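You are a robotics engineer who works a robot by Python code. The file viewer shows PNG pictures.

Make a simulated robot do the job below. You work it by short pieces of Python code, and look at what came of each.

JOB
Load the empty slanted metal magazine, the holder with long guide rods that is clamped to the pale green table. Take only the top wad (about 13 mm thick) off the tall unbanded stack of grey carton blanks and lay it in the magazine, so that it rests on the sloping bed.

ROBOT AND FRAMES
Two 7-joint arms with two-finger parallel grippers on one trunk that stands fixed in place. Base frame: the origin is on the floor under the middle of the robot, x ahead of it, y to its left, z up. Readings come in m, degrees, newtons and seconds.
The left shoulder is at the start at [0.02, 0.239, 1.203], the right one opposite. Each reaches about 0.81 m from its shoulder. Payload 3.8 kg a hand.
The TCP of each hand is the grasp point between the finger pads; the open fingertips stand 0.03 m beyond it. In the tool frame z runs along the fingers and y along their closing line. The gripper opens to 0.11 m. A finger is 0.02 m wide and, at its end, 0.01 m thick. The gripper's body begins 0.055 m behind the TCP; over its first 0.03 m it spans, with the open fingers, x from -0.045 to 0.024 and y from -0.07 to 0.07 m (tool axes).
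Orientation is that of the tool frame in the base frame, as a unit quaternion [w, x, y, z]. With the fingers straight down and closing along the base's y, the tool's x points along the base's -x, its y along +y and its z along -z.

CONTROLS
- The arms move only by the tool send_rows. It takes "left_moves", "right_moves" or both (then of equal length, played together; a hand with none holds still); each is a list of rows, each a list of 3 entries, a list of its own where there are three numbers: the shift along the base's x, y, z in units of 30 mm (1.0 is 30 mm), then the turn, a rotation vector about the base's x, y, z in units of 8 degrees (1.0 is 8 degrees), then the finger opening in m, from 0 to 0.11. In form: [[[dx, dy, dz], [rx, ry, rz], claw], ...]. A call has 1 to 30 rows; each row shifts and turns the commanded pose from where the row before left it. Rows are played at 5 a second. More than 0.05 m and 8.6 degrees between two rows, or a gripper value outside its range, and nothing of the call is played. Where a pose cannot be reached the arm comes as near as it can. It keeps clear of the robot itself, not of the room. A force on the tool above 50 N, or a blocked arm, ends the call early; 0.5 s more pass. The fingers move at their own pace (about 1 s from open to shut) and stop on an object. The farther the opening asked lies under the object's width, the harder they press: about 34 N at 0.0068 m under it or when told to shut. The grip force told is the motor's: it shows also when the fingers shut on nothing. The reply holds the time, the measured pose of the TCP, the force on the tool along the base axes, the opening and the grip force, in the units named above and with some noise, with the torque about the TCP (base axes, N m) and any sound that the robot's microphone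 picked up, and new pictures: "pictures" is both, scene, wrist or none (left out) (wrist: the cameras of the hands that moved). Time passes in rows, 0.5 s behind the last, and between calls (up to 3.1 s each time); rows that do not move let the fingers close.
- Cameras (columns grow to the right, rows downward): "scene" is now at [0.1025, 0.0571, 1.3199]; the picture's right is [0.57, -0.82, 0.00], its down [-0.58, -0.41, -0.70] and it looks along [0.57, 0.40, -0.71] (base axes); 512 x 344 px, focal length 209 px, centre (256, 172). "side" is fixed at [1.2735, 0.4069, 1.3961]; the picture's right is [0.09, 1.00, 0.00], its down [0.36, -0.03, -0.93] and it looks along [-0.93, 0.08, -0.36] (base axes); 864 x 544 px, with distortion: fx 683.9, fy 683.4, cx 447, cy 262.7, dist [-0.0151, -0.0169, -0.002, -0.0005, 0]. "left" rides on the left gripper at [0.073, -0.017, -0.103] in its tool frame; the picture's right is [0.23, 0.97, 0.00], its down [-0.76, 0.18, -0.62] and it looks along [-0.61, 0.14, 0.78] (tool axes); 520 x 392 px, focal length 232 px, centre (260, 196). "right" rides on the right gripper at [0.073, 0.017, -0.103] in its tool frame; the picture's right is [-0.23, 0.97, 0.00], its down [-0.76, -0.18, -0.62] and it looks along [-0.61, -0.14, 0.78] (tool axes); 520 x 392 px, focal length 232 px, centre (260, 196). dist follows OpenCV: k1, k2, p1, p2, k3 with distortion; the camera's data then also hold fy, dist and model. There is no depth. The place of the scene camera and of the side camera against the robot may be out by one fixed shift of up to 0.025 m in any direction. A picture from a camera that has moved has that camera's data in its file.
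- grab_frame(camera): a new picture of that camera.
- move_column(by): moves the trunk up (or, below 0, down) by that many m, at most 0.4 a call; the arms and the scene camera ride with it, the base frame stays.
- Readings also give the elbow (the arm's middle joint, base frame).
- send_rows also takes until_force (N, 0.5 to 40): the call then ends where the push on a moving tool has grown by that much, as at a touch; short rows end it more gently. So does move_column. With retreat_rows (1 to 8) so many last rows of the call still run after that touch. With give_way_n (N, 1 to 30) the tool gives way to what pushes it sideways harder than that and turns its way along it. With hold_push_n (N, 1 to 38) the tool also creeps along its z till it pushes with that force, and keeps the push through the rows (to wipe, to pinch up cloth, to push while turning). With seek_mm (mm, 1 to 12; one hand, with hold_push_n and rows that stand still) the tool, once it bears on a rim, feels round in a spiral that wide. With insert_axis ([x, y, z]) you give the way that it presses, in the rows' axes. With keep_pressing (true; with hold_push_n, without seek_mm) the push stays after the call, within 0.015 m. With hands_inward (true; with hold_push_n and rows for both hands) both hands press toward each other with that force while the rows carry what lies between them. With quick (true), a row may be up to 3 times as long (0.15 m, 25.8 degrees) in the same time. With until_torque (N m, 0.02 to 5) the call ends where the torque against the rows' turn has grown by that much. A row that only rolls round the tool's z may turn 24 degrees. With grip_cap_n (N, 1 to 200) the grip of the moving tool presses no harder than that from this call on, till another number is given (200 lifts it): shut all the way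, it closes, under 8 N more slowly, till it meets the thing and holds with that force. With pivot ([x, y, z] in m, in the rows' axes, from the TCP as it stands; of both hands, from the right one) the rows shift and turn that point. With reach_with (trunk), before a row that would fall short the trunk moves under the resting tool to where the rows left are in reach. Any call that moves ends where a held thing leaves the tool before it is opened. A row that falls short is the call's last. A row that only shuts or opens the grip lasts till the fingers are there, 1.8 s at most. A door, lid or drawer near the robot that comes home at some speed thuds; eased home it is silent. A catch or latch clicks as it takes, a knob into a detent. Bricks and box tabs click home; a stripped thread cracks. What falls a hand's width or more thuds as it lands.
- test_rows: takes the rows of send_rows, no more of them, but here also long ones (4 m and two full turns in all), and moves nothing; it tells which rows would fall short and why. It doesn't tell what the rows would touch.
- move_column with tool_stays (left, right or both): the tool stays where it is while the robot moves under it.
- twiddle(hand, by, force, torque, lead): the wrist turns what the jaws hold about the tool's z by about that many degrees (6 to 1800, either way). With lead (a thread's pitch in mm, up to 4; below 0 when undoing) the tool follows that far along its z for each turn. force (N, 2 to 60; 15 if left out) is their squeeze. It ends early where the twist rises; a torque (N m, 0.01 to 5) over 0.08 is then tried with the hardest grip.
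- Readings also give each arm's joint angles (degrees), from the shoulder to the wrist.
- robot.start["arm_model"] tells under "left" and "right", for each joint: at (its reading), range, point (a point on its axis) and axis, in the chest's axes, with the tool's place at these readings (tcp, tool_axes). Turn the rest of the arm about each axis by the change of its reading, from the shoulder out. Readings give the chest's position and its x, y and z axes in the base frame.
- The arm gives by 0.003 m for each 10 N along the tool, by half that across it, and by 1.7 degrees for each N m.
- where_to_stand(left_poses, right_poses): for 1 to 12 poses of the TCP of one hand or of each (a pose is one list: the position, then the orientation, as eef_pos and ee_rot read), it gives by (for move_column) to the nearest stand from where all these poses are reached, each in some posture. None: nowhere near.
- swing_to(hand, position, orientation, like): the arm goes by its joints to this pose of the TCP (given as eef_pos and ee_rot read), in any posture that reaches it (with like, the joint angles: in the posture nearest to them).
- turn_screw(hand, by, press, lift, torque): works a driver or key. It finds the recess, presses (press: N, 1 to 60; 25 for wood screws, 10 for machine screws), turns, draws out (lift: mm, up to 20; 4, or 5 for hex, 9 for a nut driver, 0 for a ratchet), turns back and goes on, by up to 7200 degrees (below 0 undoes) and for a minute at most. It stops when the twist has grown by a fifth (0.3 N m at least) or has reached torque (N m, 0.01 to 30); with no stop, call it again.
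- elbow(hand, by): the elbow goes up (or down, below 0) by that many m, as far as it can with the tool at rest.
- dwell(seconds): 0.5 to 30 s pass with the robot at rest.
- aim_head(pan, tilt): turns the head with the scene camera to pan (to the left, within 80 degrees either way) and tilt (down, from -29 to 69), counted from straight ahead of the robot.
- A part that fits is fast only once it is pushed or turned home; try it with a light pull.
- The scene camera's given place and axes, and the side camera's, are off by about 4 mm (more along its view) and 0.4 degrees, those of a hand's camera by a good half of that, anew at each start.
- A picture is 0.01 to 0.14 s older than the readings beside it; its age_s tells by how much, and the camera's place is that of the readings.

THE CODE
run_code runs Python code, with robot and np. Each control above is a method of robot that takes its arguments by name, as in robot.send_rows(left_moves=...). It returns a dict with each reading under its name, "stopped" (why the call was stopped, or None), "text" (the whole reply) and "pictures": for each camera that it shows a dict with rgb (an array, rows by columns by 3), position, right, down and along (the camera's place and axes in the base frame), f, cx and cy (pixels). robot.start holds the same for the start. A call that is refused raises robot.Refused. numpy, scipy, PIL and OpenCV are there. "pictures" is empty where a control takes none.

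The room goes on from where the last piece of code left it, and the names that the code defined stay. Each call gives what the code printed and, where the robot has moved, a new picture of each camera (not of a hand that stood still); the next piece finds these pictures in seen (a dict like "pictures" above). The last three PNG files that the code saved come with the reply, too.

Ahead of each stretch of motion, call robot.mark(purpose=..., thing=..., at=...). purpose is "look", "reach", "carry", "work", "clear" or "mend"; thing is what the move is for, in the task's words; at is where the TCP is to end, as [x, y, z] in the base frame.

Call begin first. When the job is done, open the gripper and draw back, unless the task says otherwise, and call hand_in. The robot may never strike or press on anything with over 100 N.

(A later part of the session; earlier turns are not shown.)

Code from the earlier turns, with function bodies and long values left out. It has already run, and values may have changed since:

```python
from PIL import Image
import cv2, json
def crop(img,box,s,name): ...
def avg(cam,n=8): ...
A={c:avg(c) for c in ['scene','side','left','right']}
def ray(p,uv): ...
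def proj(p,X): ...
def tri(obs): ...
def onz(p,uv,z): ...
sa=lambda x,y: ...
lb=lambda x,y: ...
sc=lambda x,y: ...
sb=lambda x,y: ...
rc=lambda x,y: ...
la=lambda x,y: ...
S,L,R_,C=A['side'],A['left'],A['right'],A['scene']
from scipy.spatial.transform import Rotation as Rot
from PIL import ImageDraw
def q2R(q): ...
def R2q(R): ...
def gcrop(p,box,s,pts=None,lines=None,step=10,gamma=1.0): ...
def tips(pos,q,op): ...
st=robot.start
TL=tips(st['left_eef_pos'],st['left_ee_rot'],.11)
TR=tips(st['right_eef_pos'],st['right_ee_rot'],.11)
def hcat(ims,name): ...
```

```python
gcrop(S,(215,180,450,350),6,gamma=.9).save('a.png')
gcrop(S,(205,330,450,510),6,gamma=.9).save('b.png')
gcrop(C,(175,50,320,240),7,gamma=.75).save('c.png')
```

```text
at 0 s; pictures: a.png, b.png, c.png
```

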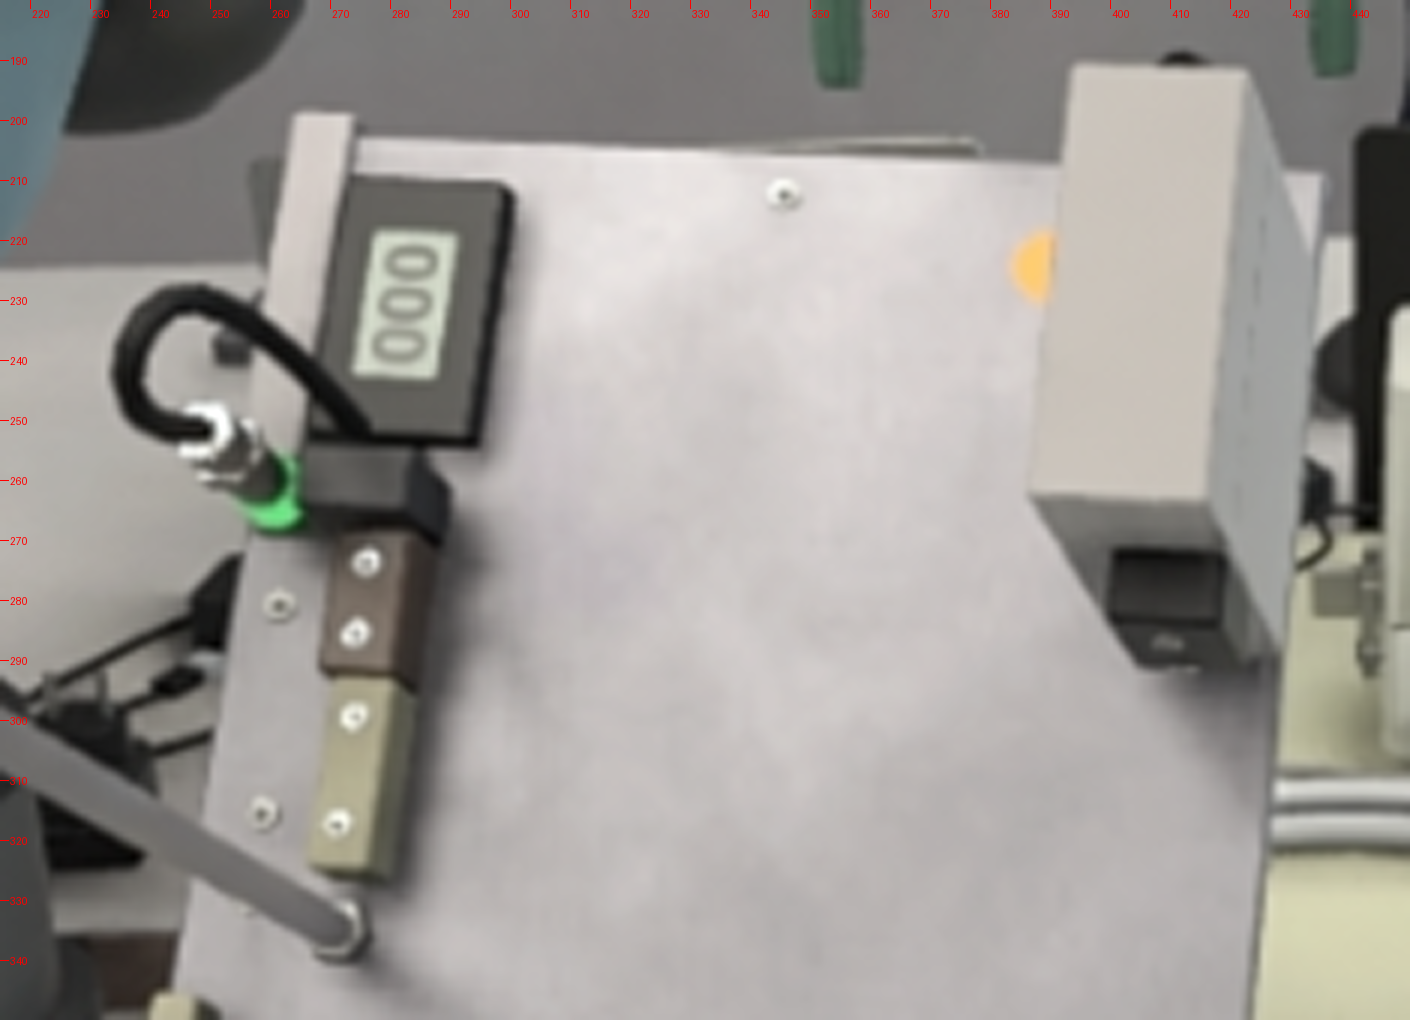

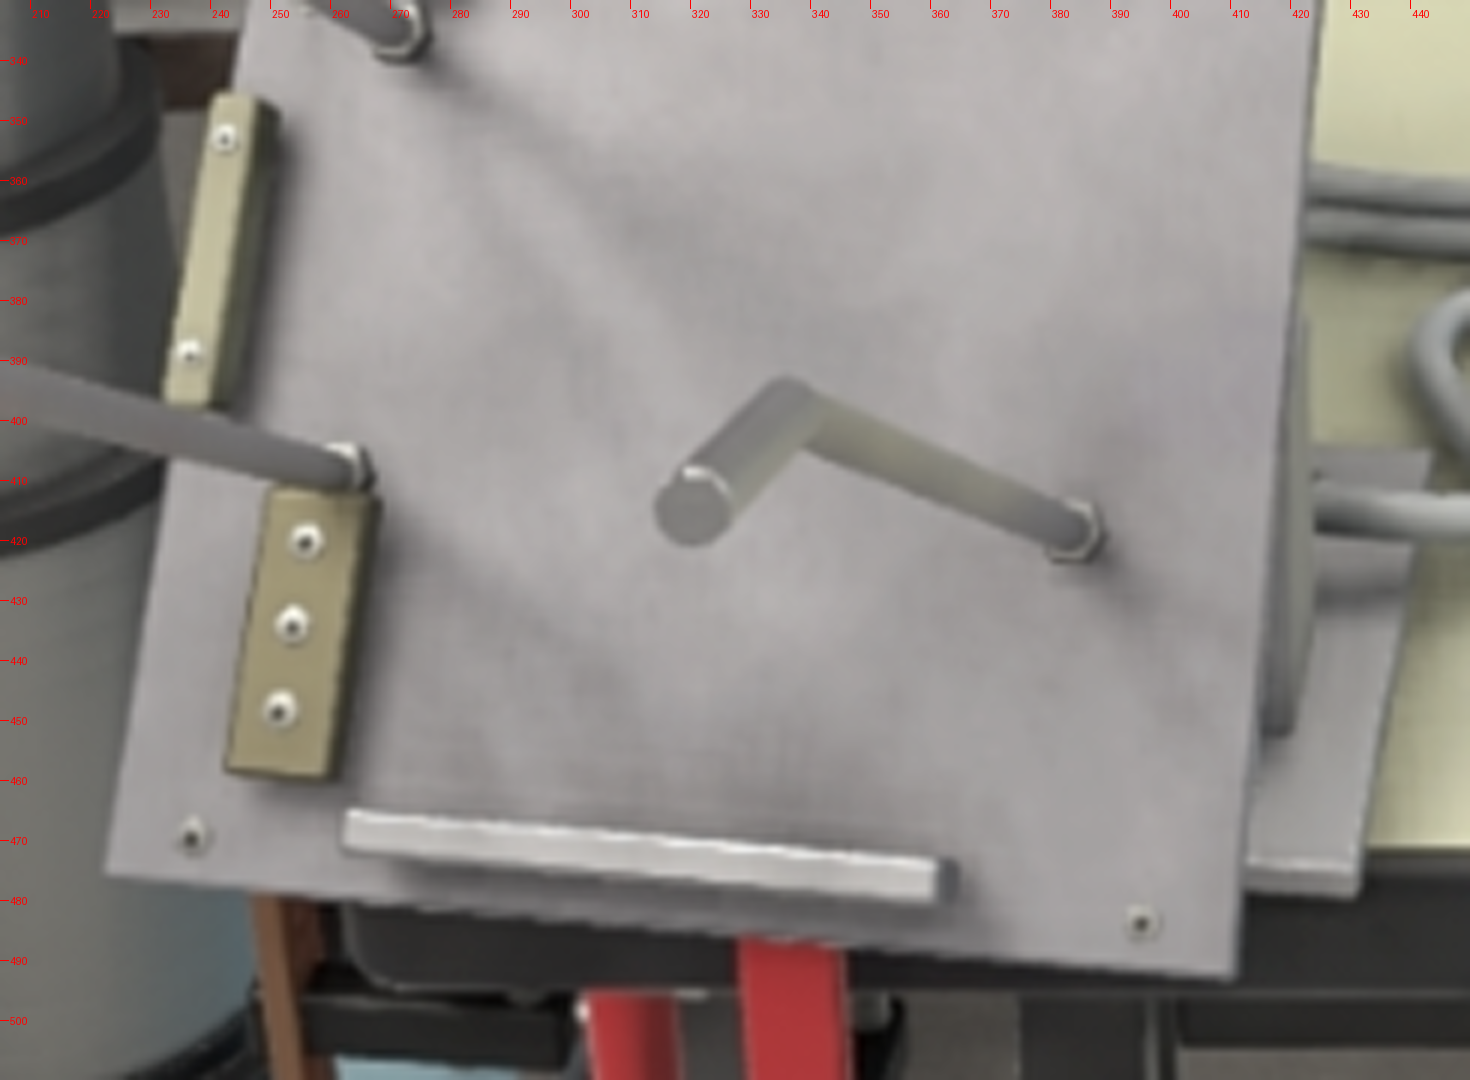

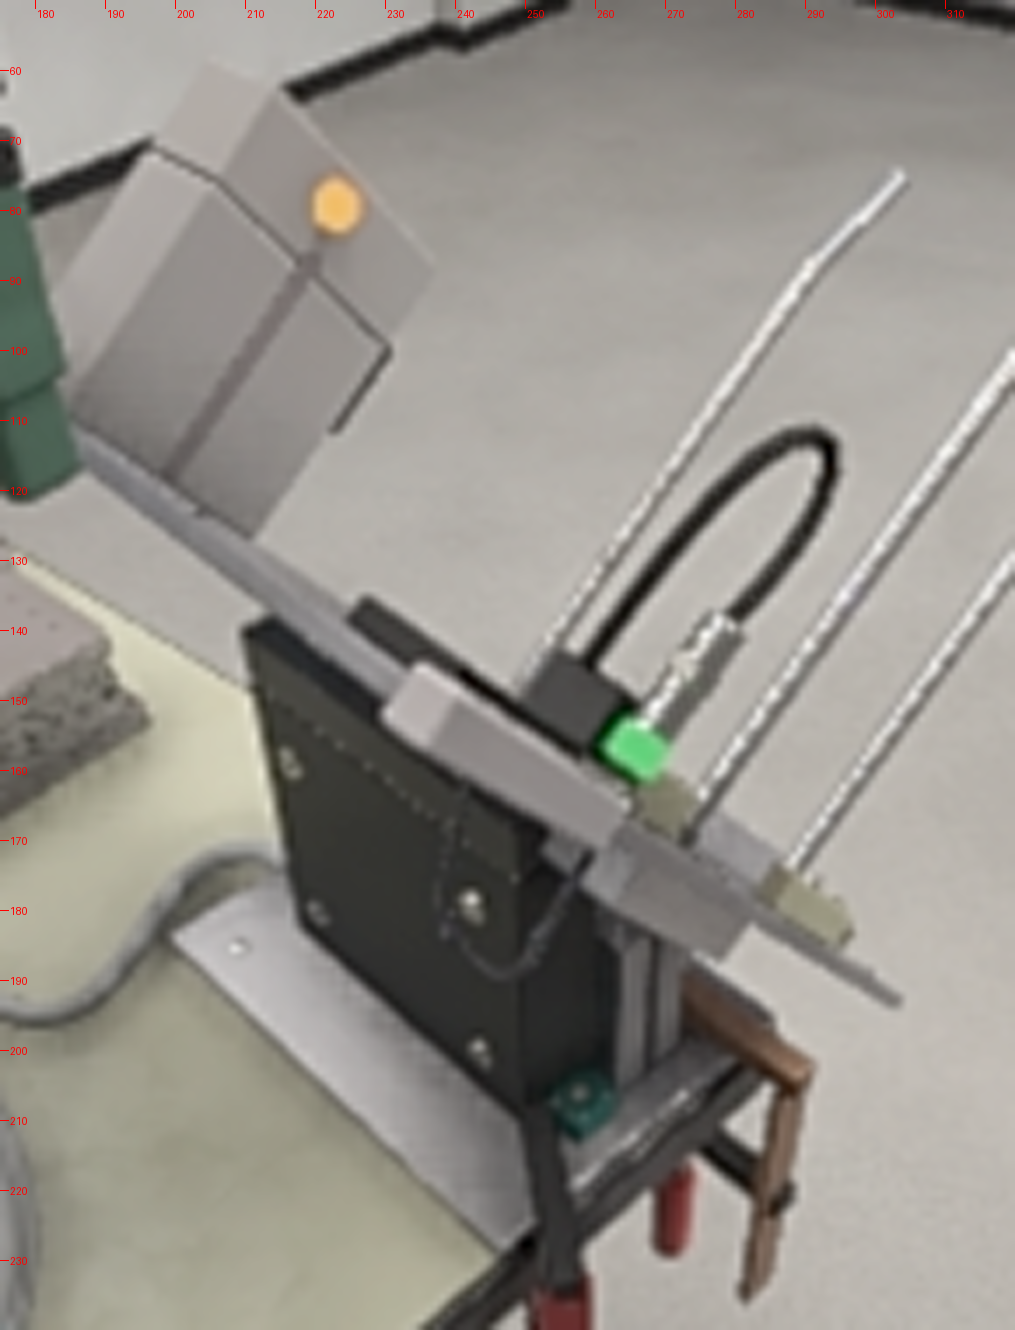

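```python
gcrop(R_,(320,0,520,130),7,gamma=.75).save('a.png')
gcrop(L,(120,40,330,240),6,gamma=.7).save('b.png')
gcrop(L,(0,50,150,270),5,gamma=.7).save('c.png')
```

```text
at 0 s; pictures: a.png, b.png, c.png
```

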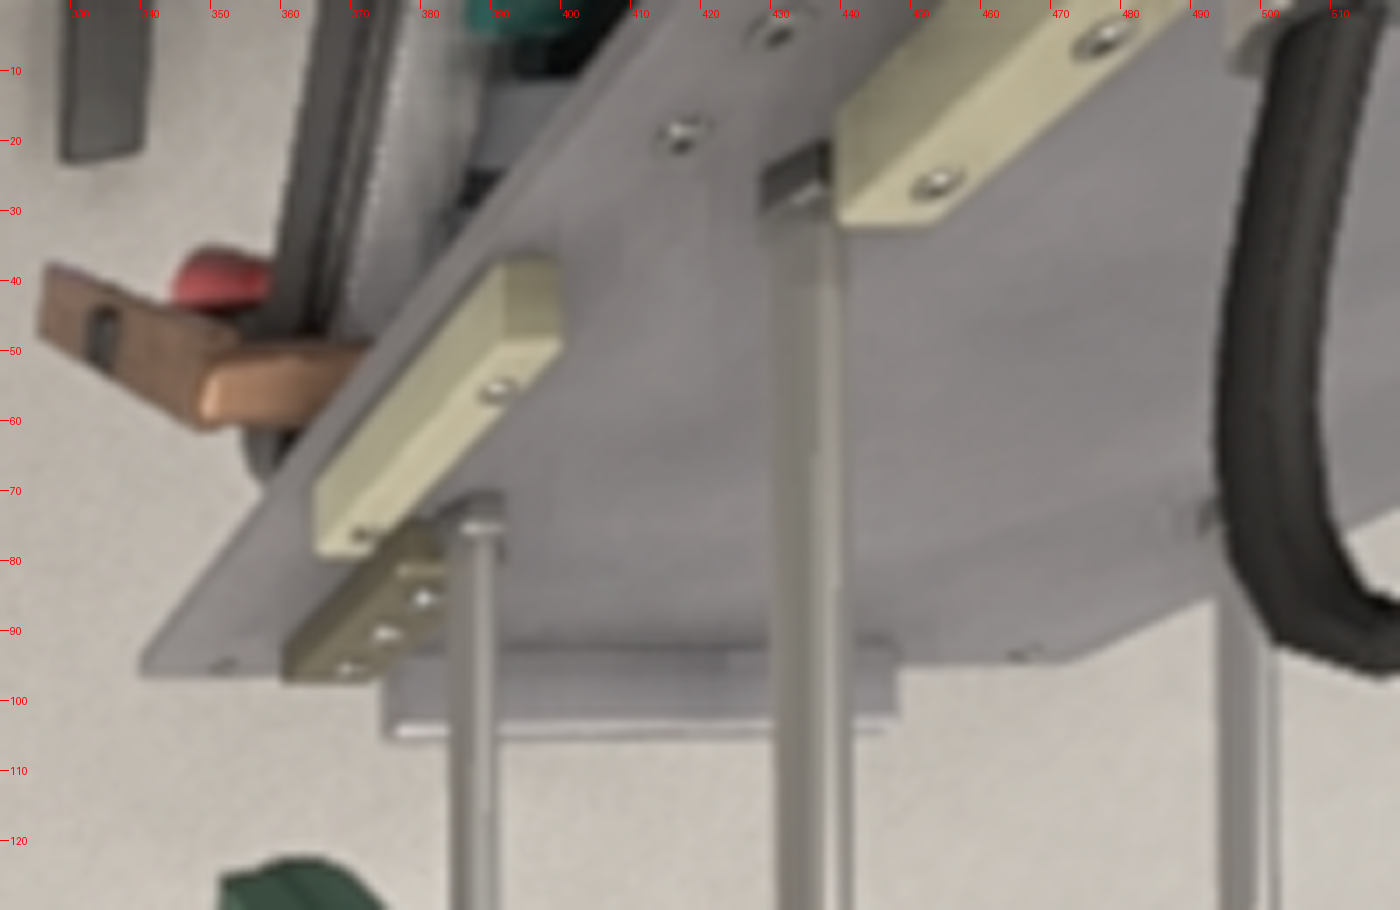

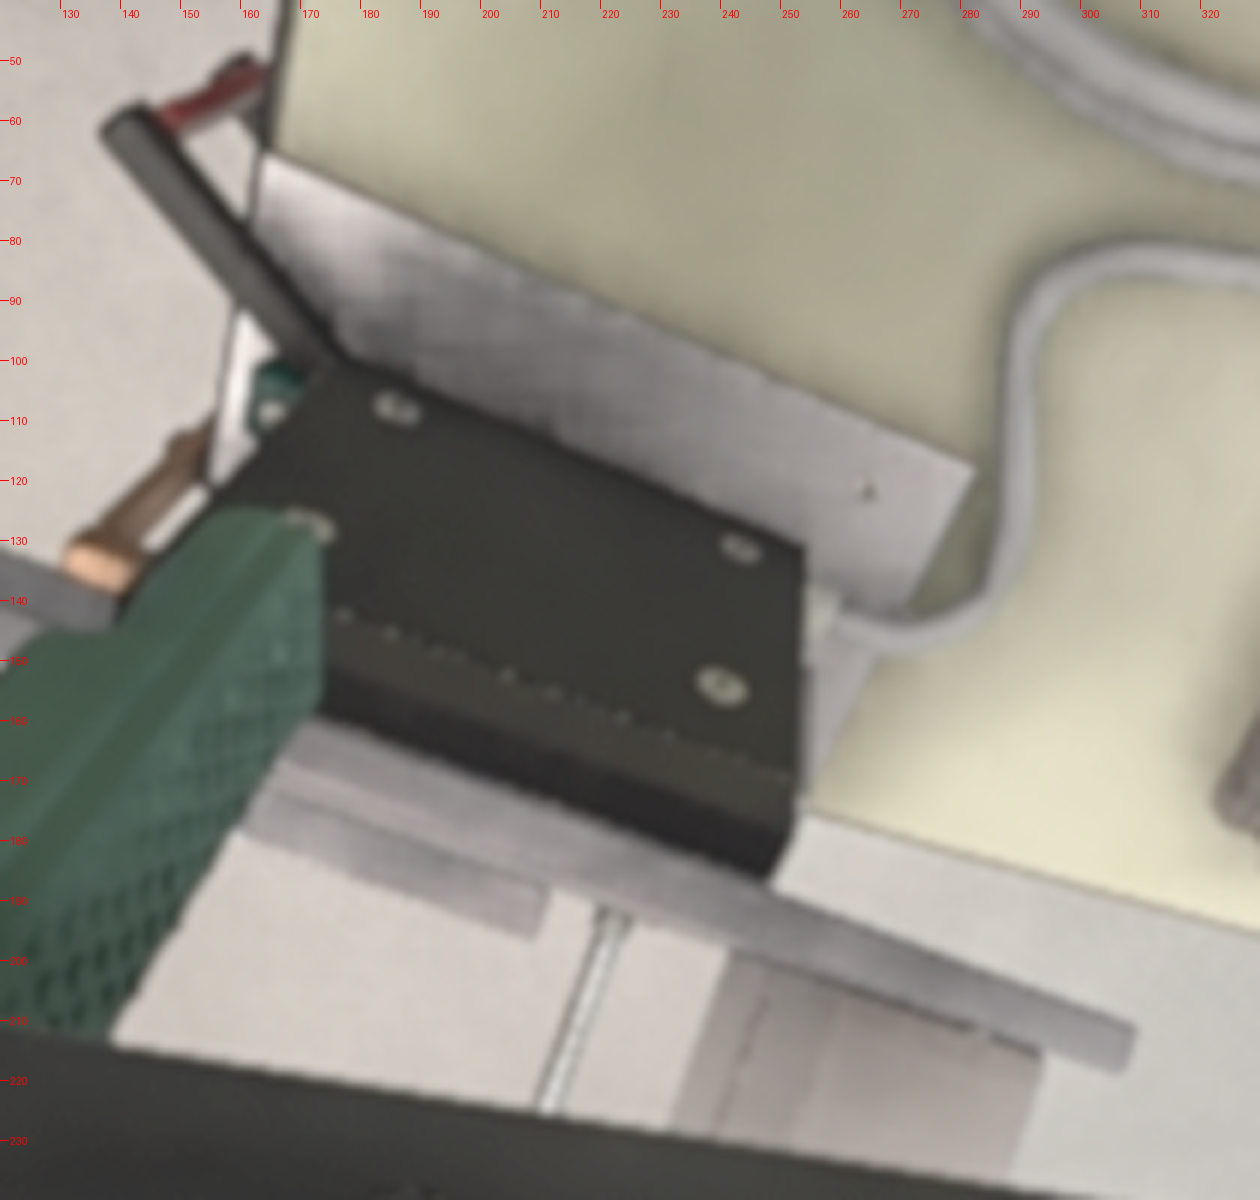

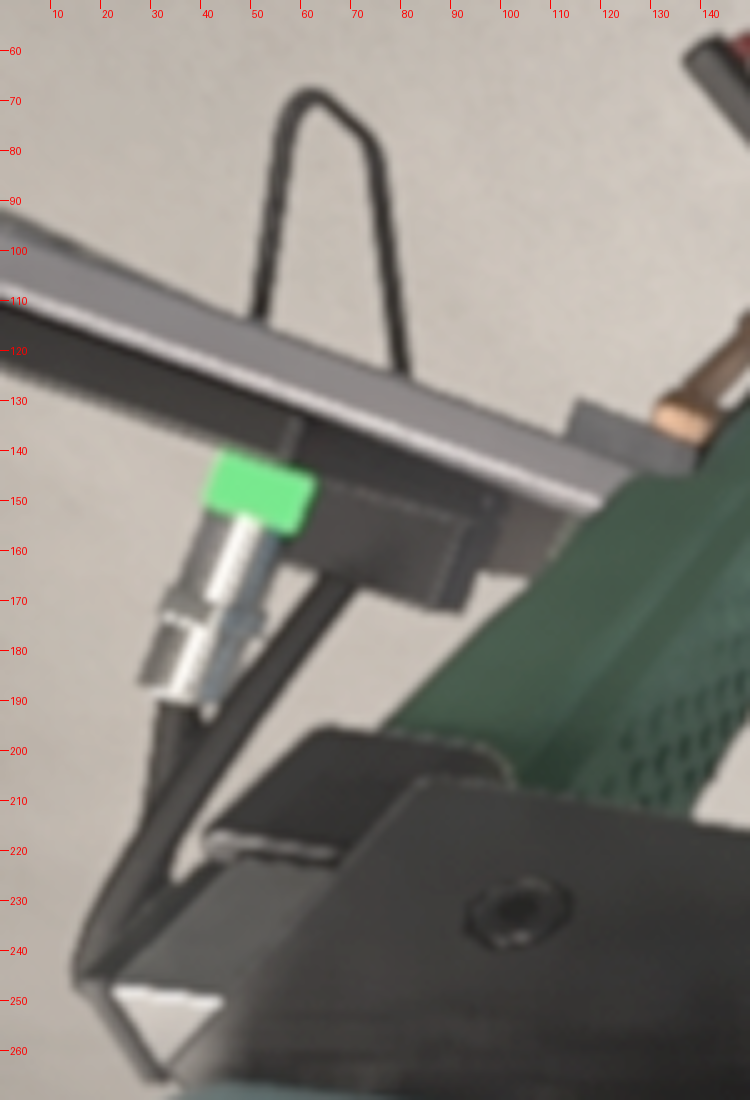

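```python
from scipy.optimize import least_squares
def cv_(cam,x0,y0,s): return lambda x,y:(cam,(x0+x/s,y0+y/s))
S1=cv_('S',520,335,5);L1=cv_('L',315,115,7);C1=cv_('C',105,100,12);S2=cv_('S',215,180,6);S3=cv_('S',205,330,6);C2=cv_('C',175,50,7);R1=cv_('R',320,0,7);L2=cv_('L',120,40,6);L3=cv_('L',0,50,5)
Sb=cv_('S',110,170,3);Cc=cv_('C',0,30,4)
OBS={'r1':[S1(385,165),L1(598,308),C1(555,515)],'r2':[S1(655,166),L1(836,392),C1(385,432)],'r3':[S1(932,167),L1(1067,468),C1(295,315)],
'f1':[S1(444,323),C1(812,394)],'f2':[S1(738,325),L1(624,617),C1(670,300)],'f3':[S1(1038,326),L1(836,678),C1(530,208)],
'r0':[S1(82,161),L1(308,208)],'r4':[S1(1155,168),L1(1225,528)],'f4':[S1(1280,327),L1(985,728)],
'sc_bl':[S3(191,837),R1(225,665)],'sc_br':[S3(1141,922),R1(1024,654)],'c_bl':[S3(105,874),R1(138,675),C2(902,1000)],'c_br':[S3(1236,977),R1(1072,662)],
'b1':[S3(305,541),R1(423,597)],'b2':[S3(292,626),R1(385,634)],'b3':[S3(280,712),R1(348,668)],'p1':[S3(225,139),R1(497,391)],'p2':[S3(189,355),R1(366,535)],
'q1':[S2(337,823),R1(938,184)],'q2':[S2(354,716),R1(1103,40)],'s1':[S2(262,813),R1(682,135)],'s2':[S2(279,605),R1(773,30)],
'green':[S2(275,495),C2(637,750),L3(260,492)],'bp':[S3(1430,452),C2(172,937),L2(976,467)],'bps':[S3(1320,473),C2(237,946),L2(868,490)],
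'k1':[C2(290,764),L2(722,686)],'k2':[C2(318,912),L2(741,547)],'k3':[C2(479,1051),L2(397,407)],'k4':[C2(471,904),L2(310,526)],
'bx1':[S2(1073,64),C2(272,78)],'bx2':[S2(1247,68),C2(208,62)],'bx3':[S2(1030,492),C2(437,268)],'lamp':[S2(1045,267),C2(337,205)],
'tipA':[Sb(62,268),Cc(1447,64)],'tipB':[Sb(95,712),Cc(1397,272)],'tipC':[S3(692,510),C2(902,174)],'bendC':[S3(790,405),C2(812,265)],'bendB':[Sb(222,660),Cc(1335,322)],
'rodA':[S2(343,930),R1(800,190)],'rodB':[S3(345,470),R1(478,525)],'rodC':[S3(1075,532),L2(614,915)],
'bar1':[S3(347,810),R1(385,725)],'bar2':[S3(935,860),R1(900,718),L2(535,940)]}
def tipc(h,sg): return np.array(st[h+'_eef_pos'])+q2R(st[h+'_ee_rot'])@np.array([0,sg*0.0595,0.03])
KN=[(tipc('right',-1),'S',(44,221)),(tipc('right',1),'S',(145.3,219)),(tipc('left',-1),'S',(355,193)),(tipc('left',1),'S',(437.2,191)),
(tipc('left',1),'C',(139,100)),(tipc('left',-1),'C',(180,118)),(tipc('right',1),'C',(353.8,120)),(tipc('right',-1),'C',(442.5,146))]
CAM0={'S':S,'C':C,'L':L,'R':R_}
def adj(p,d):
    q=dict(p);Rr=Rot.from_rotvec(d[3:]).as_matrix();q['position']=p['position']+d[:3]
    for k in('right','down','along'):q[k]=Rr@p[k]
    return q
def bundle(CAM0,OBS,KN,sig):
    cn=list(CAM0);names=list(OBS)
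    X0=np.array([tri([(CAM0[c],uv) for c,uv in OBS[n]])[0] for n in names])
    def f(x):
        D=x[:6*len(cn)].reshape(-1,6);X=x[6*len(cn):].reshape(-1,3)
        cam={c:adj(CAM0[c],D[i]) for i,c in enumerate(cn)};r=[]
        for i,c in enumerate(cn): r+=list(D[i,:3]/sig[c][0])+list(D[i,3:]/np.radians(sig[c][1]))
        for n,x_ in zip(names,X):
            for c,uv in OBS[n]: r+=list((proj(cam[c],x_)[0]-uv)/0.5)
        for x_,c,uv in KN: r+=list((proj(cam[c],x_)[0]-uv)/1.0)
        return np.array(r)
    s=least_squares(f,np.r_[np.zeros(6*len(cn)),X0.ravel()],loss='soft_l1',x_scale=0.01)
    D=s.x[:6*len(cn)].reshape(-1,6);X=s.x[6*len(cn):].reshape(-1,3)
    cam={c:adj(CAM0[c],D[i]) for i,c in enumerate(cn)}
    return cam,dict(zip(names,X)),dict(zip(cn,D))
CAM,PT,DD=bundle(CAM0,OBS,KN,{'S':(.012,.35),'C':(.012,.35),'L':(.0018,.25),'R':(.0018,.25)})
for c in DD: print(c,DD[c][:3],np.degrees(DD[c][3:]))
for n in OBS: print(n,PT[n],[ (c,np.round(proj(CAM[c],PT[n])[0]-uv,1).tolist()) for c,uv in OBS[n]])
for x_,c,uv in KN: print(c,proj(CAM[c],x_)[0]-uv)
```

```text
S [-0.0165 -0.0042 -0.0003] [-0.0508  0.2274  0.0221]
C [-0.0175 -0.0004  0.0035] [ 0.3285 -0.0328  0.3514]
L [ 0.0003 -0.0012 -0.    ] [ 0.0101 -0.0309 -0.0669]
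R [ 0.0001 -0.0002  0.0005] [-0.0949 -0.0513 -0.0756]
r1 [0.3564 0.712  0.8645] [('S', [0.0, -0.0]), ('L', [-0.1, 0.2]), ('C', [-0.2, 0.5])]
r2 [0.3641 0.7952 0.864 ] [('S', [0.0, -0.0]), ('L', [0.1, -0.4]), ('C', [2.3, -1.3])]
r3 [0.3729 0.8803 0.8643] [('S', [0.1, -0.1]), ('L', [-0.4, 0.0]), ('C', [-0.8, 0.2])]
f1 [0.4446 0.7032 0.8639] [('S', [-0.0, 0.0]), ('C', [-0.1, -0.1])]
f2 [0.4537 0.7863 0.8642] [('S', [0.1, -0.1]), ('L', [-0.3, -0.3]), ('C', [-0.0, -0.3])]
f3 [0.4617 0.8717 0.8639] [('S', [0.2, -0.2]), ('L', [-0.1, -0.2]), ('C', [0.4, 0.1])]
r0 [0.3465 0.6189 0.8649] [('S', [-0.2, 0.1]), ('L', [0.2, 0.1])]
r4 [0.3814 0.9477 0.8641] [('S', [-0.2, 0.4]), ('L', [0.4, 0.3])]
f4 [0.4711 0.9385 0.8645] [('S', [-0.2, 0.2]), ('L', [0.4, 0.3])]
sc_bl [0.5051 0.1922 0.8244] [('S', [0.2, -0.1]), ('R', [-0.3, 0.1])]
sc_br [0.5505 0.3971 0.8244] [('S', [-0.1, 0.1]), ('R', [0.1, -0.0])]
c_bl [0.5052 0.1727 0.8158] [('S', [0.1, -0.0]), ('R', [0.1, -0.0]), ('C', [0.5, 0.1])]
c_br [0.5595 0.4166 0.816 ] [('S', [-0.1, 0.1]), ('R', [0.1, -0.0])]
b1 [0.4801 0.2182 0.8822] [('S', [0.1, -0.0]), ('R', [-0.1, 0.0])]
b2 [0.4913 0.2159 0.8681] [('S', [0.1, -0.1]), ('R', [-0.2, 0.1])]
b3 [0.5024 0.2135 0.8538] [('S', [-0.1, 0.0]), ('R', [0.1, -0.0])]
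p1 [0.4249 0.1987 0.9525] [('S', [0.3, -0.1]), ('R', [-0.2, 0.1])]
p2 [0.4543 0.1923 0.9149] [('S', [0.3, -0.1]), ('R', [-0.3, 0.1])]
q1 [0.4027 0.2376 0.9942] [('S', [0.6, -0.3]), ('R', [-0.3, 0.1])]
q2 [0.3877 0.2409 1.0139] [('S', [0.5, -0.4]), ('R', [-0.2, 0.0])]
s1 [0.3892 0.2043 0.9905] [('S', [-9.8, 0.4]), ('R', [0.4, -0.1])]
s2 [0.3747 0.1887 1.0364] [('S', [-25.9, 0.5]), ('R', [0.3, -0.1])]
green [0.3478 0.2196 1.0529] [('S', [-0.1, -0.2]), ('C', [0.1, -0.0]), ('L', [0.1, -0.1])]
bp [0.3496 0.475  0.8065] [('S', [0.3, -0.0]), ('C', [-0.1, -0.1]), ('L', [-0.7, -0.1])]
bps [0.363  0.4445 0.8104] [('S', [-0.5, 0.1]), ('C', [0.0, -0.6]), ('L', [0.7, -0.1])]
k1 [0.3808 0.4051 0.9287] [('C', [0.1, -0.1]), ('L', [0.0, -0.0])]
k2 [0.3801 0.4052 0.8395] [('C', [-0.1, 0.1]), ('L', [-0.1, 0.1])]
k3 [0.3597 0.298  0.8411] [('C', [-0.1, 0.1]), ('L', [-0.0, 0.1])]
k4 [0.3608 0.2979 0.928 ] [('C', [-0.3, 0.3]), ('L', [-0.1, 0.2])]
bx1 [0.4258 0.4077 1.1728] [('S', [0.2, -0.3]), ('C', [0.3, 0.4])]
bx2 [0.4316 0.4432 1.1718] [('S', [-0.2, 0.3]), ('C', [-0.4, -0.6])]
bx3 [0.4813 0.3959 1.0986] [('S', [-0.1, 0.1]), ('C', [-0.2, -0.1])]
lamp [0.4395 0.4004 1.1327] [('S', [0.0, -0.0]), ('C', [0.1, 0.1])]
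tipA [0.6759 0.1738 1.1831] [('S', [0.0, 0.0]), ('C', [0.1, 0.0])]
tipB [0.7013 0.1695 1.0477] [('S', [-0.1, -0.0]), ('C', [-0.2, -0.0])]
tipC [0.7485 0.3367 1.0618] [('S', [-0.0, 0.0]), ('C', [-0.1, -0.0])]
bendC [0.6851 0.3453 1.039 ] [('S', [0.1, -0.0]), ('C', [0.3, 0.1])]
bendB [0.6426 0.1894 1.0291] [('S', [-0.2, 0.0]), ('C', [-0.7, -0.1])]
rodA [0.404  0.2352 0.967 ] [('S', [-0.4, 0.3]), ('R', [0.3, -0.1])]
rodB [0.4651 0.2252 0.8903] [('S', [0.1, -0.0]), ('R', [-0.1, 0.0])]
rodC [0.498  0.3857 0.887 ] [('S', [0.1, -0.0]), ('L', [-0.1, -0.0])]
bar1 [0.5234 0.2295 0.843 ] [('S', [-0.5, 0.2]), ('R', [1.1, -0.2])]
bar2 [0.5514 0.3556 0.8441] [('S', [0.4, -0.1]), ('R', [-0.2, 0.0]), ('L', [-0.6, -0.0])]
S [1.3069 0.4109]
S [-1.1693 -0.1486]
S [ 1.1192 -0.535 ]
S [-0.5063 -0.5899]
C [0.7584 0.4493]
C [-0.1426  0.7889]
C [ 1.5788 -0.3725]
C [-0.104  -0.0813]
at 0 s; pictures: none, as the robot has not moved
```

```python
OBS.pop('s1');OBS.pop('s2');OBS['r2']=OBS['r2'][:2]
OBS['s1']=[S2(262,813),R1(773,30)]
CAM,PT,DD=bundle(CAM0,OBS,KN,{'S':(.012,.35),'C':(.012,.35),'L':(.0018,.25),'R':(.0018,.25)})
for c in DD: print(c,DD[c][:3],np.degrees(DD[c][3:]))
print(PT['s1'],[proj(CAM[c],PT['s1'])[0]-uv for c,uv in OBS['s1']])
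unit=lambda v:np.array(v,float)/np.linalg.norm(v)
# bed frame: a = across (to +y), u = up the slope, n = normal
a=PT['c_br']-PT['c_bl'];a[2]=0;a=unit(a);print('yaw',np.degrees(np.arctan2(-a[0],a[1])))
h=np.array([a[1],-a[0],0])
for p,q in [('sc_bl','s1'),('b3','q2'),('b3','b1'),('p2','p1'),('rodB','rodA'),('bx3','bx1')]:
    d=PT[q]-PT[p];print(p,q,np.degrees(np.arctan2(d[2],-d@h)),d@a)
for p,q in [('rodB','bendB'),('rodC','bendC'),('rodA','tipA')]:
    d=PT[q]-PT[p];print(p,q,np.degrees(np.arctan2(d@h,d[2])),d@a,np.linalg.norm(d))
def rect(p,O,e1,e2,r1,r2,res=0.0005,gamma=1):
    # e1 right, e2 up
    s=np.arange(r1[0],r1[1],res);t=np.arange(r2[1],r2[0],-res)
    ss,tt=np.meshgrid(s,t);X=O+ss[...,None]*e1+tt[...,None]*e2
    uv=proj(p,X.reshape(-1,3)).reshape(*ss.shape,2).astype(np.float32)-0.5
    im=cv2.remap(p['rgb'],uv[...,0],uv[...,1],cv2.INTER_CUBIC)
    im=(255*(im/255.)**gamma).astype(np.uint8)
    c=Image.fromarray(im);d=ImageDraw.Draw(c)
    for x in np.arange(np.ceil(r1[0]/.02)*.02,r1[1],.02):
        X_=(x-r1[0])/res;d.line([(X_,0),(X_,8)],fill=(255,0,0));d.text((X_+2,8),'%d'%round(x*1000),fill=(255,0,0))
        for y in np.arange(np.ceil(r2[0]/.02)*.02,r2[1],.02):
            Y_=(r2[1]-y)/res;d.point([(X_,Y_),(X_+1,Y_),(X_-1,Y_),(X_,Y_+1),(X_,Y_-1)],fill=(255,0,0))
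    for y in np.arange(np.ceil(r2[0]/.02)*.02,r2[1],.02):
        Y_=(r2[1]-y)/res;d.line([(0,Y_),(8,Y_)],fill=(255,0,0));d.text((10,Y_-5),'%d'%round(y*1000),fill=(255,0,0))
    return c
el=unit((PT['r4']-PT['r0'])*[1,1,0]);ew=np.array([el[1],-el[0],0]);print('stack yaw',np.degrees(np.arctan2(el[0],el[1])))
Ob=(PT['r2']+PT['r3']+PT['f2']+PT['f3'])/4;print(Ob)
for n in ['r0','r1','r2','r3','r4','f1','f2','f3','f4']: print(n,(PT[n]-Ob)@el,(PT[n]-Ob)@ew,PT[n][2])
rect(CAM['S'],Ob,el,-ew,(-.26,.15),(-.14,.14),res=1/3000).save('a.png')
rect(CAM['L'],Ob,el,-ew,(-.26,.15),(-.14,.14),res=1/3000).save('b.png')
```

```text
S [-0.0169 -0.0043 -0.0002] [-0.0867  0.2135 -0.0046]
C [-0.0176 -0.0005  0.0036] [ 0.3022 -0.0353  0.3784]
L [ 0.0005 -0.0011 -0.0002] [ 0.0039 -0.0195 -0.136 ]
R [ 0.0005 -0.0008 -0.0002] [-0.0234 -0.0366 -0.0078]
[0.3804 0.2156 0.9865] [array([-0.1166,  0.0798]), array([ 0.072 , -0.0169])]
yaw -12.511750243568747
sc_bl s1 51.97425719981827 -0.004031039974608593
b3 q2 53.645420446973475 0.0016996308126940249
b3 b1 51.273088314287456 -0.000289081273349585
p2 p1 51.409053815811845 -0.0001918387485070718
rodB rodA 51.22201065844403 -0.003630312150823435
bx3 bx1 52.607384618079244 -0.0003417453461796584
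rodB bendB 52.46982689557096 0.00358966422513025 0.22812996781383554
rodC bendC 51.515131928821546 0.0011760721468030515 0.2443061856201247
rodA tipA 52.15405676766089 -0.0006753310154955838 0.3523939488304063
stack yaw 6.127437679661622
[0.4137 0.833  0.8641]
r0 -0.2201619879412467 -0.0437049397819539 0.8648976371794299
r1 -0.12652162667401282 -0.043778963564816864 0.8644309142777452
r2 -0.043323403151133276 -0.04402674827038907 0.8645094483994836
r3 0.042445398626667644 -0.04508991642039101 0.8641563729567535
r4 0.11019599848615338 -0.0437049397819539 0.864089850581035
f1 -0.12584710791619896 0.04435026573282771 0.8634931831372291
f2 -0.0423844138596161 0.04504803438450439 0.8640846362513839
f3 0.04326241838408162 0.044068630306275655 0.8637908635307986
f4 0.11064404572298334 0.04639866575290175 0.8644471578685207
at 0 s; pictures: a.png, b.png
```

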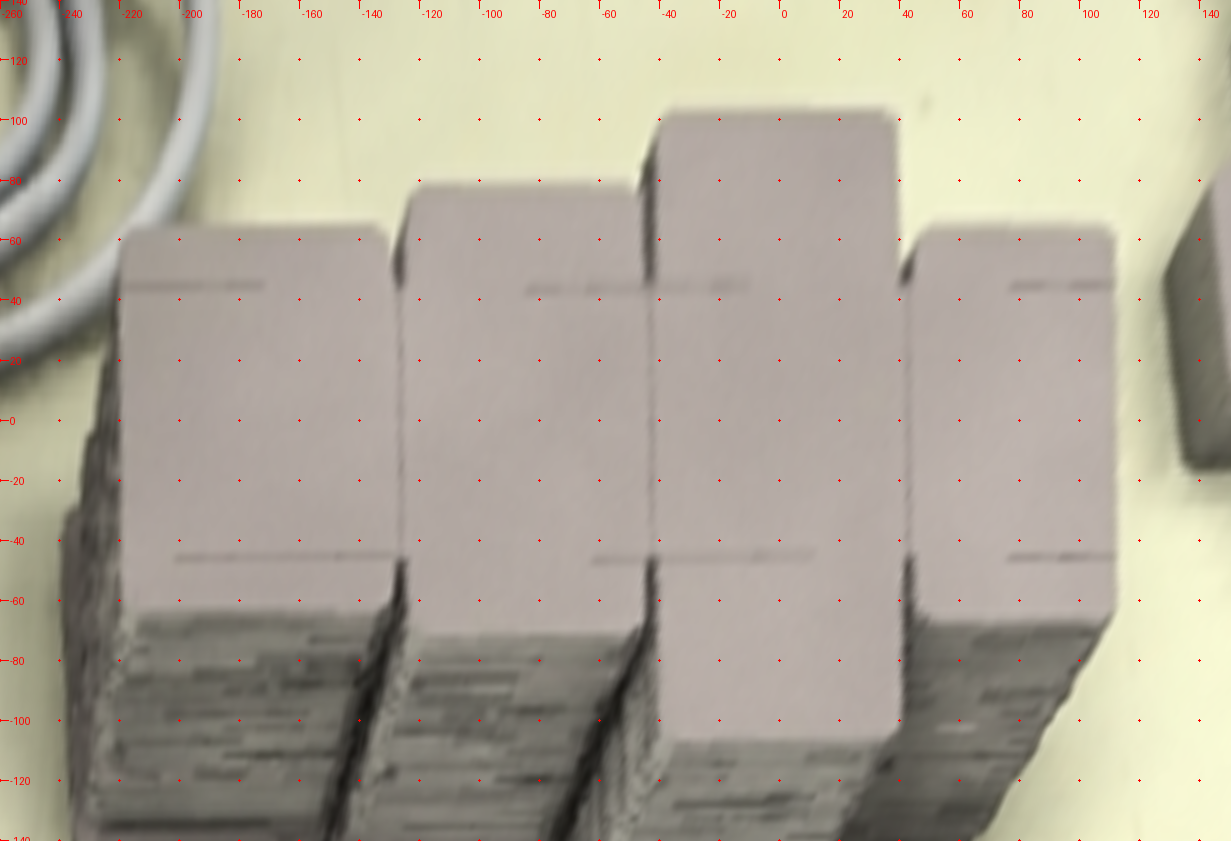

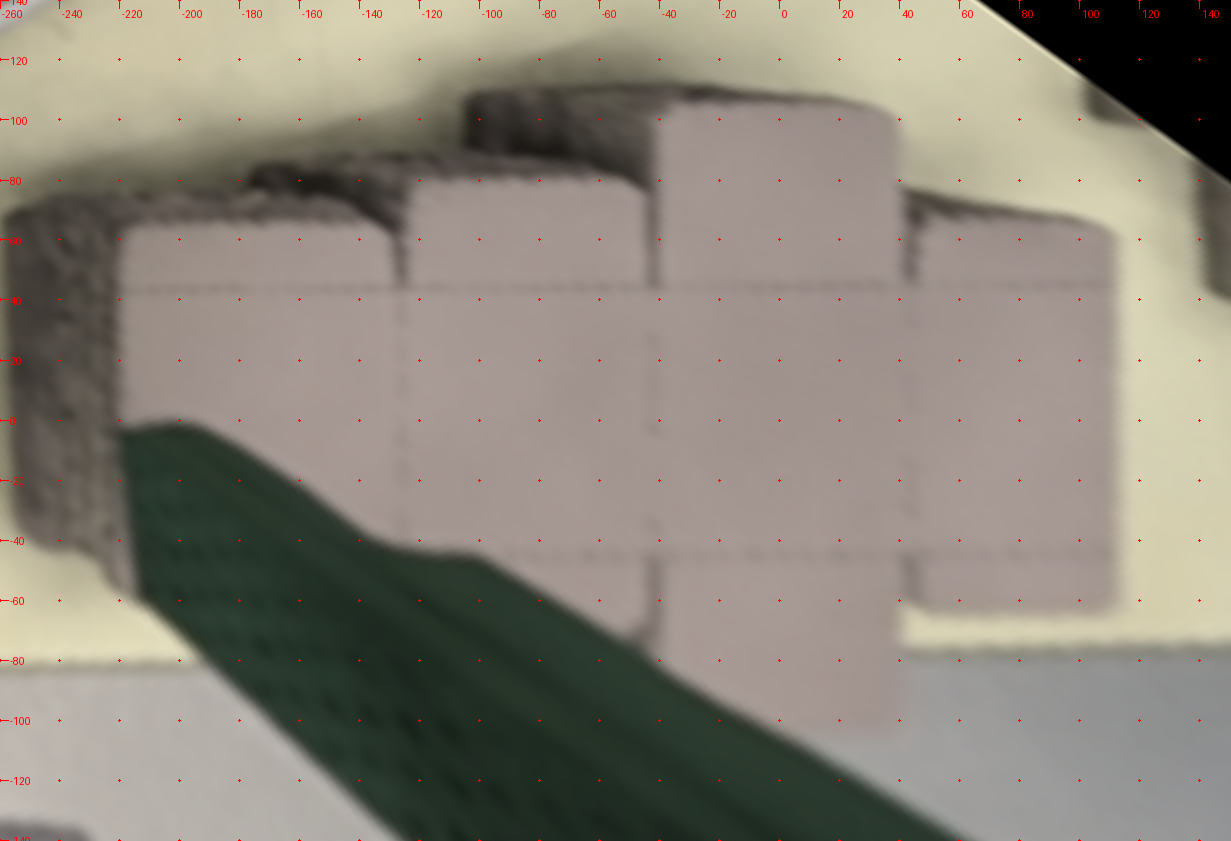

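```python
sl=np.radians(52.0)
u=-h*np.cos(sl)+np.array([0,0,1])*np.sin(sl); n=h*np.sin(sl)+np.array([0,0,1])*np.cos(sl)
O=PT['c_bl'].copy()
B=np.stack([a,u,n],1);print(B,np.linalg.det(B))
tb=lambda X:(np.array(X)-O)@B
for k in PT:
    if k[0] not in 'rf' or k.startswith('rod'): print(k,np.round(tb(PT[k])*1000,1))
rect(CAM['S'],O,a,u,(-.03,.29),(-.02,.42),res=1/2600).save('a.png')
def onplane(p,uv,nn):
    o,d=ray(p,uv);t=(nn-(o-O)@n)/(d@n);return np.round(tb(o+t*d)*1000,1)
for nm,ob,nn in [('plate tr',S2(1323,174),0),('plate top',S2(360,137),0),('box base r',S2(1282,655),0),('box base l',S2(1135,665),0),('counter tr',S2(505,184),.01),('counter br',S2(470,436),.01),('sensor tr',S2(420,450),.03),('sensor br',S2(405,505),.03),('brown br',S2(395,675),.016),('pale br',S2(372,872),.016),('p tr',S3(256,94),.016),('p br',S3(212,404),.016),('b tr',S3(368,495),.014),('b br',S3(328,777),.014),('bar tl',S3(347,810),.03),('bar bl',S3(342,850),.03),('bar tr',S3(935,860),.03),('bar br',S3(932,902),.03)]:
    print(nm,onplane(CAM['S'],ob[1],nn))
```

```text
[[ 0.2166 -0.601   0.7693]
 [ 0.9763  0.1334 -0.1707]
 [ 0.      0.788   0.6157]] 1.0
sc_bl [19.   9.5  1.8]
sc_br [228.9   9.3   1.6]
c_bl [0. 0. 0.]
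c_br [249.8  -0.   -0. ]
b1 [39.  73.4 13.8]
b2 [39.2 55.3 14.1]
b3 [39.3 37.  14.2]
p1 [  7.9 159.3  18. ]
p2 [  8.1 111.2  18.5]
q1 [ 40.9 210.5  19.9]
q2 [ 41.  235.4  19.9]
green [ 11.9 287.6  16.7]
bp [ 261.5  126.3 -177.1]
bps [ 234.6  117.2 -159.1]
k1 [200.  194.5 -66. ]
k2 [ 199.9  124.5 -121.4]
k3 [  90.9  123.7 -118. ]
k4 [ 91.  191.6 -63.5]
bx1 [212.5 360.2 118.4]
bx2 [248.4 360.7 116.1]
bx3 [212.8 266.8 117.4]
lamp [208.3 319.5 105.5]
tipA [ 38.2 187.1 357. ]
tipB [ 39.4  64.5 294. ]
tipC [212.8  69.4 310.4]
bendC [207.5  90.7 246.1]
bendB [ 46.1  87.8 234.1]
rodA [ 38.9 188.1   4.7]
rodB [42.5 89.7  6. ]
rodC [206.4  88.7   1.8]
bar1 [59.3 18.  20.9]
bar2 [188.5  18.8  21.6]
s1 [ 15.  215.    1.7]
plate tr [248.4 383.3   0. ]
plate top [ 11.7 383.8  -0. ]
box base r [249.  265.9   0. ]
box base l [215.4 261.8  -0. ]
counter tr [ 53.6 369.3  10. ]
counter br [ 54.4 306.1  10. ]
sensor tr [ 50.6 296.1  30. ]
sensor br [ 49.  282.8  30. ]
brown br [ 47.4 246.2  16. ]
pale br [ 49.  200.3  16. ]
p tr [ 12.4 170.1  16. ]
p br [ 13.8 101.   16. ]
b tr [51.6 84.2 14. ]
b br [52.1 24.6 14. ]
bar tl [63.4 18.5 30. ]
bar bl [63.5 10.4 30. ]
bar tr [189.9  18.9  30. ]
bar br [190.2  10.6  30. ]
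at 0 s; pictures: a.png
```

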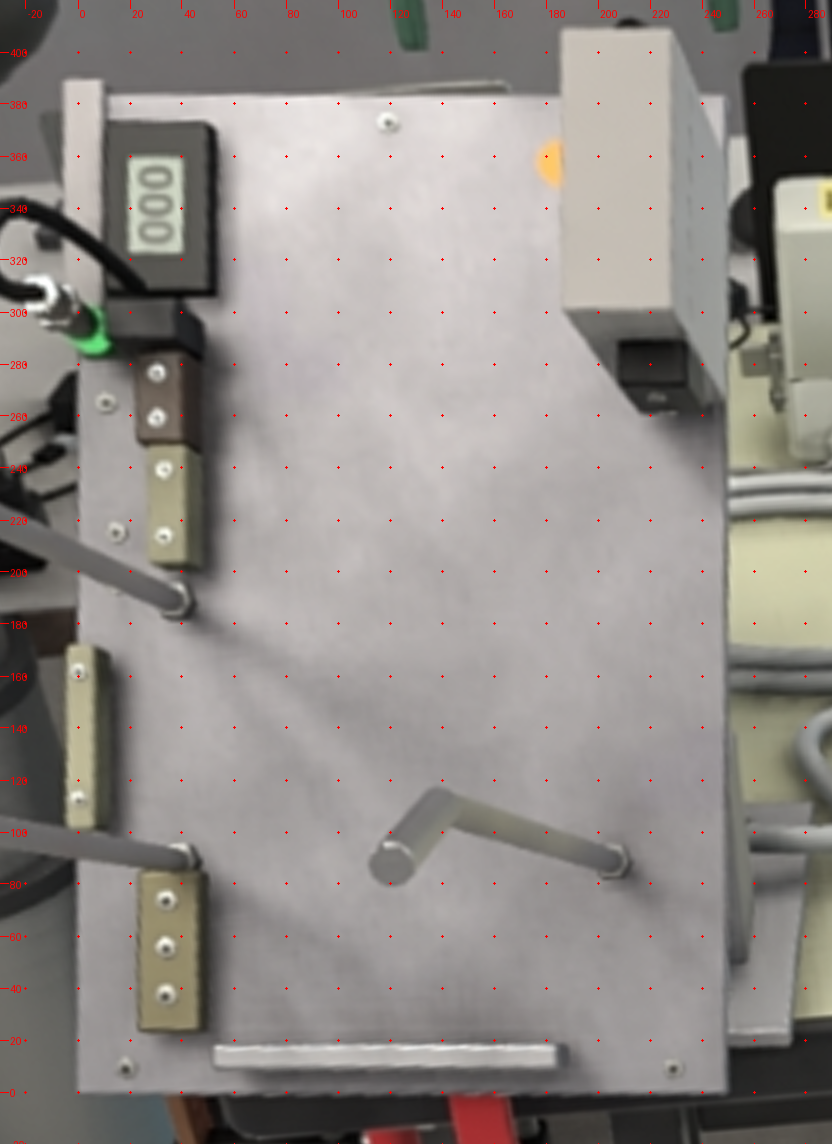

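```python
ex,ey,ez=np.eye(3)
# table height from the foot of the stack
for nm,ob,pt in [('foot front flap',S1(900,647),Ob+0.105*ew),('foot p2',S1(570,577),Ob+0.071*ew),('foot p1',S1(260,563),Ob+0.065*ew),('foot p4',S1(1160,556),Ob+0.065*ew)]:
    o,d=ray(CAM['S'],ob[1]);t=((pt-o)@ew)/(d@ew);print(nm,o+t*d)
for k,c in [('a.png','S'),('b.png','L'),('c.png','C')]:
    rect(CAM[c],np.array([0,0,.803]),ey,-ex,(.2,1.1),(-.6,.2),res=1/1300).save(k)
```

```text
foot front flap [0.5174 0.815  0.7989]
foot p2 [0.4747 0.7365 0.7964]
foot p1 [0.4595 0.6504 0.7961]
foot p4 [0.4869 0.9058 0.8002]
at 0 s; pictures: a.png, b.png, c.png
```

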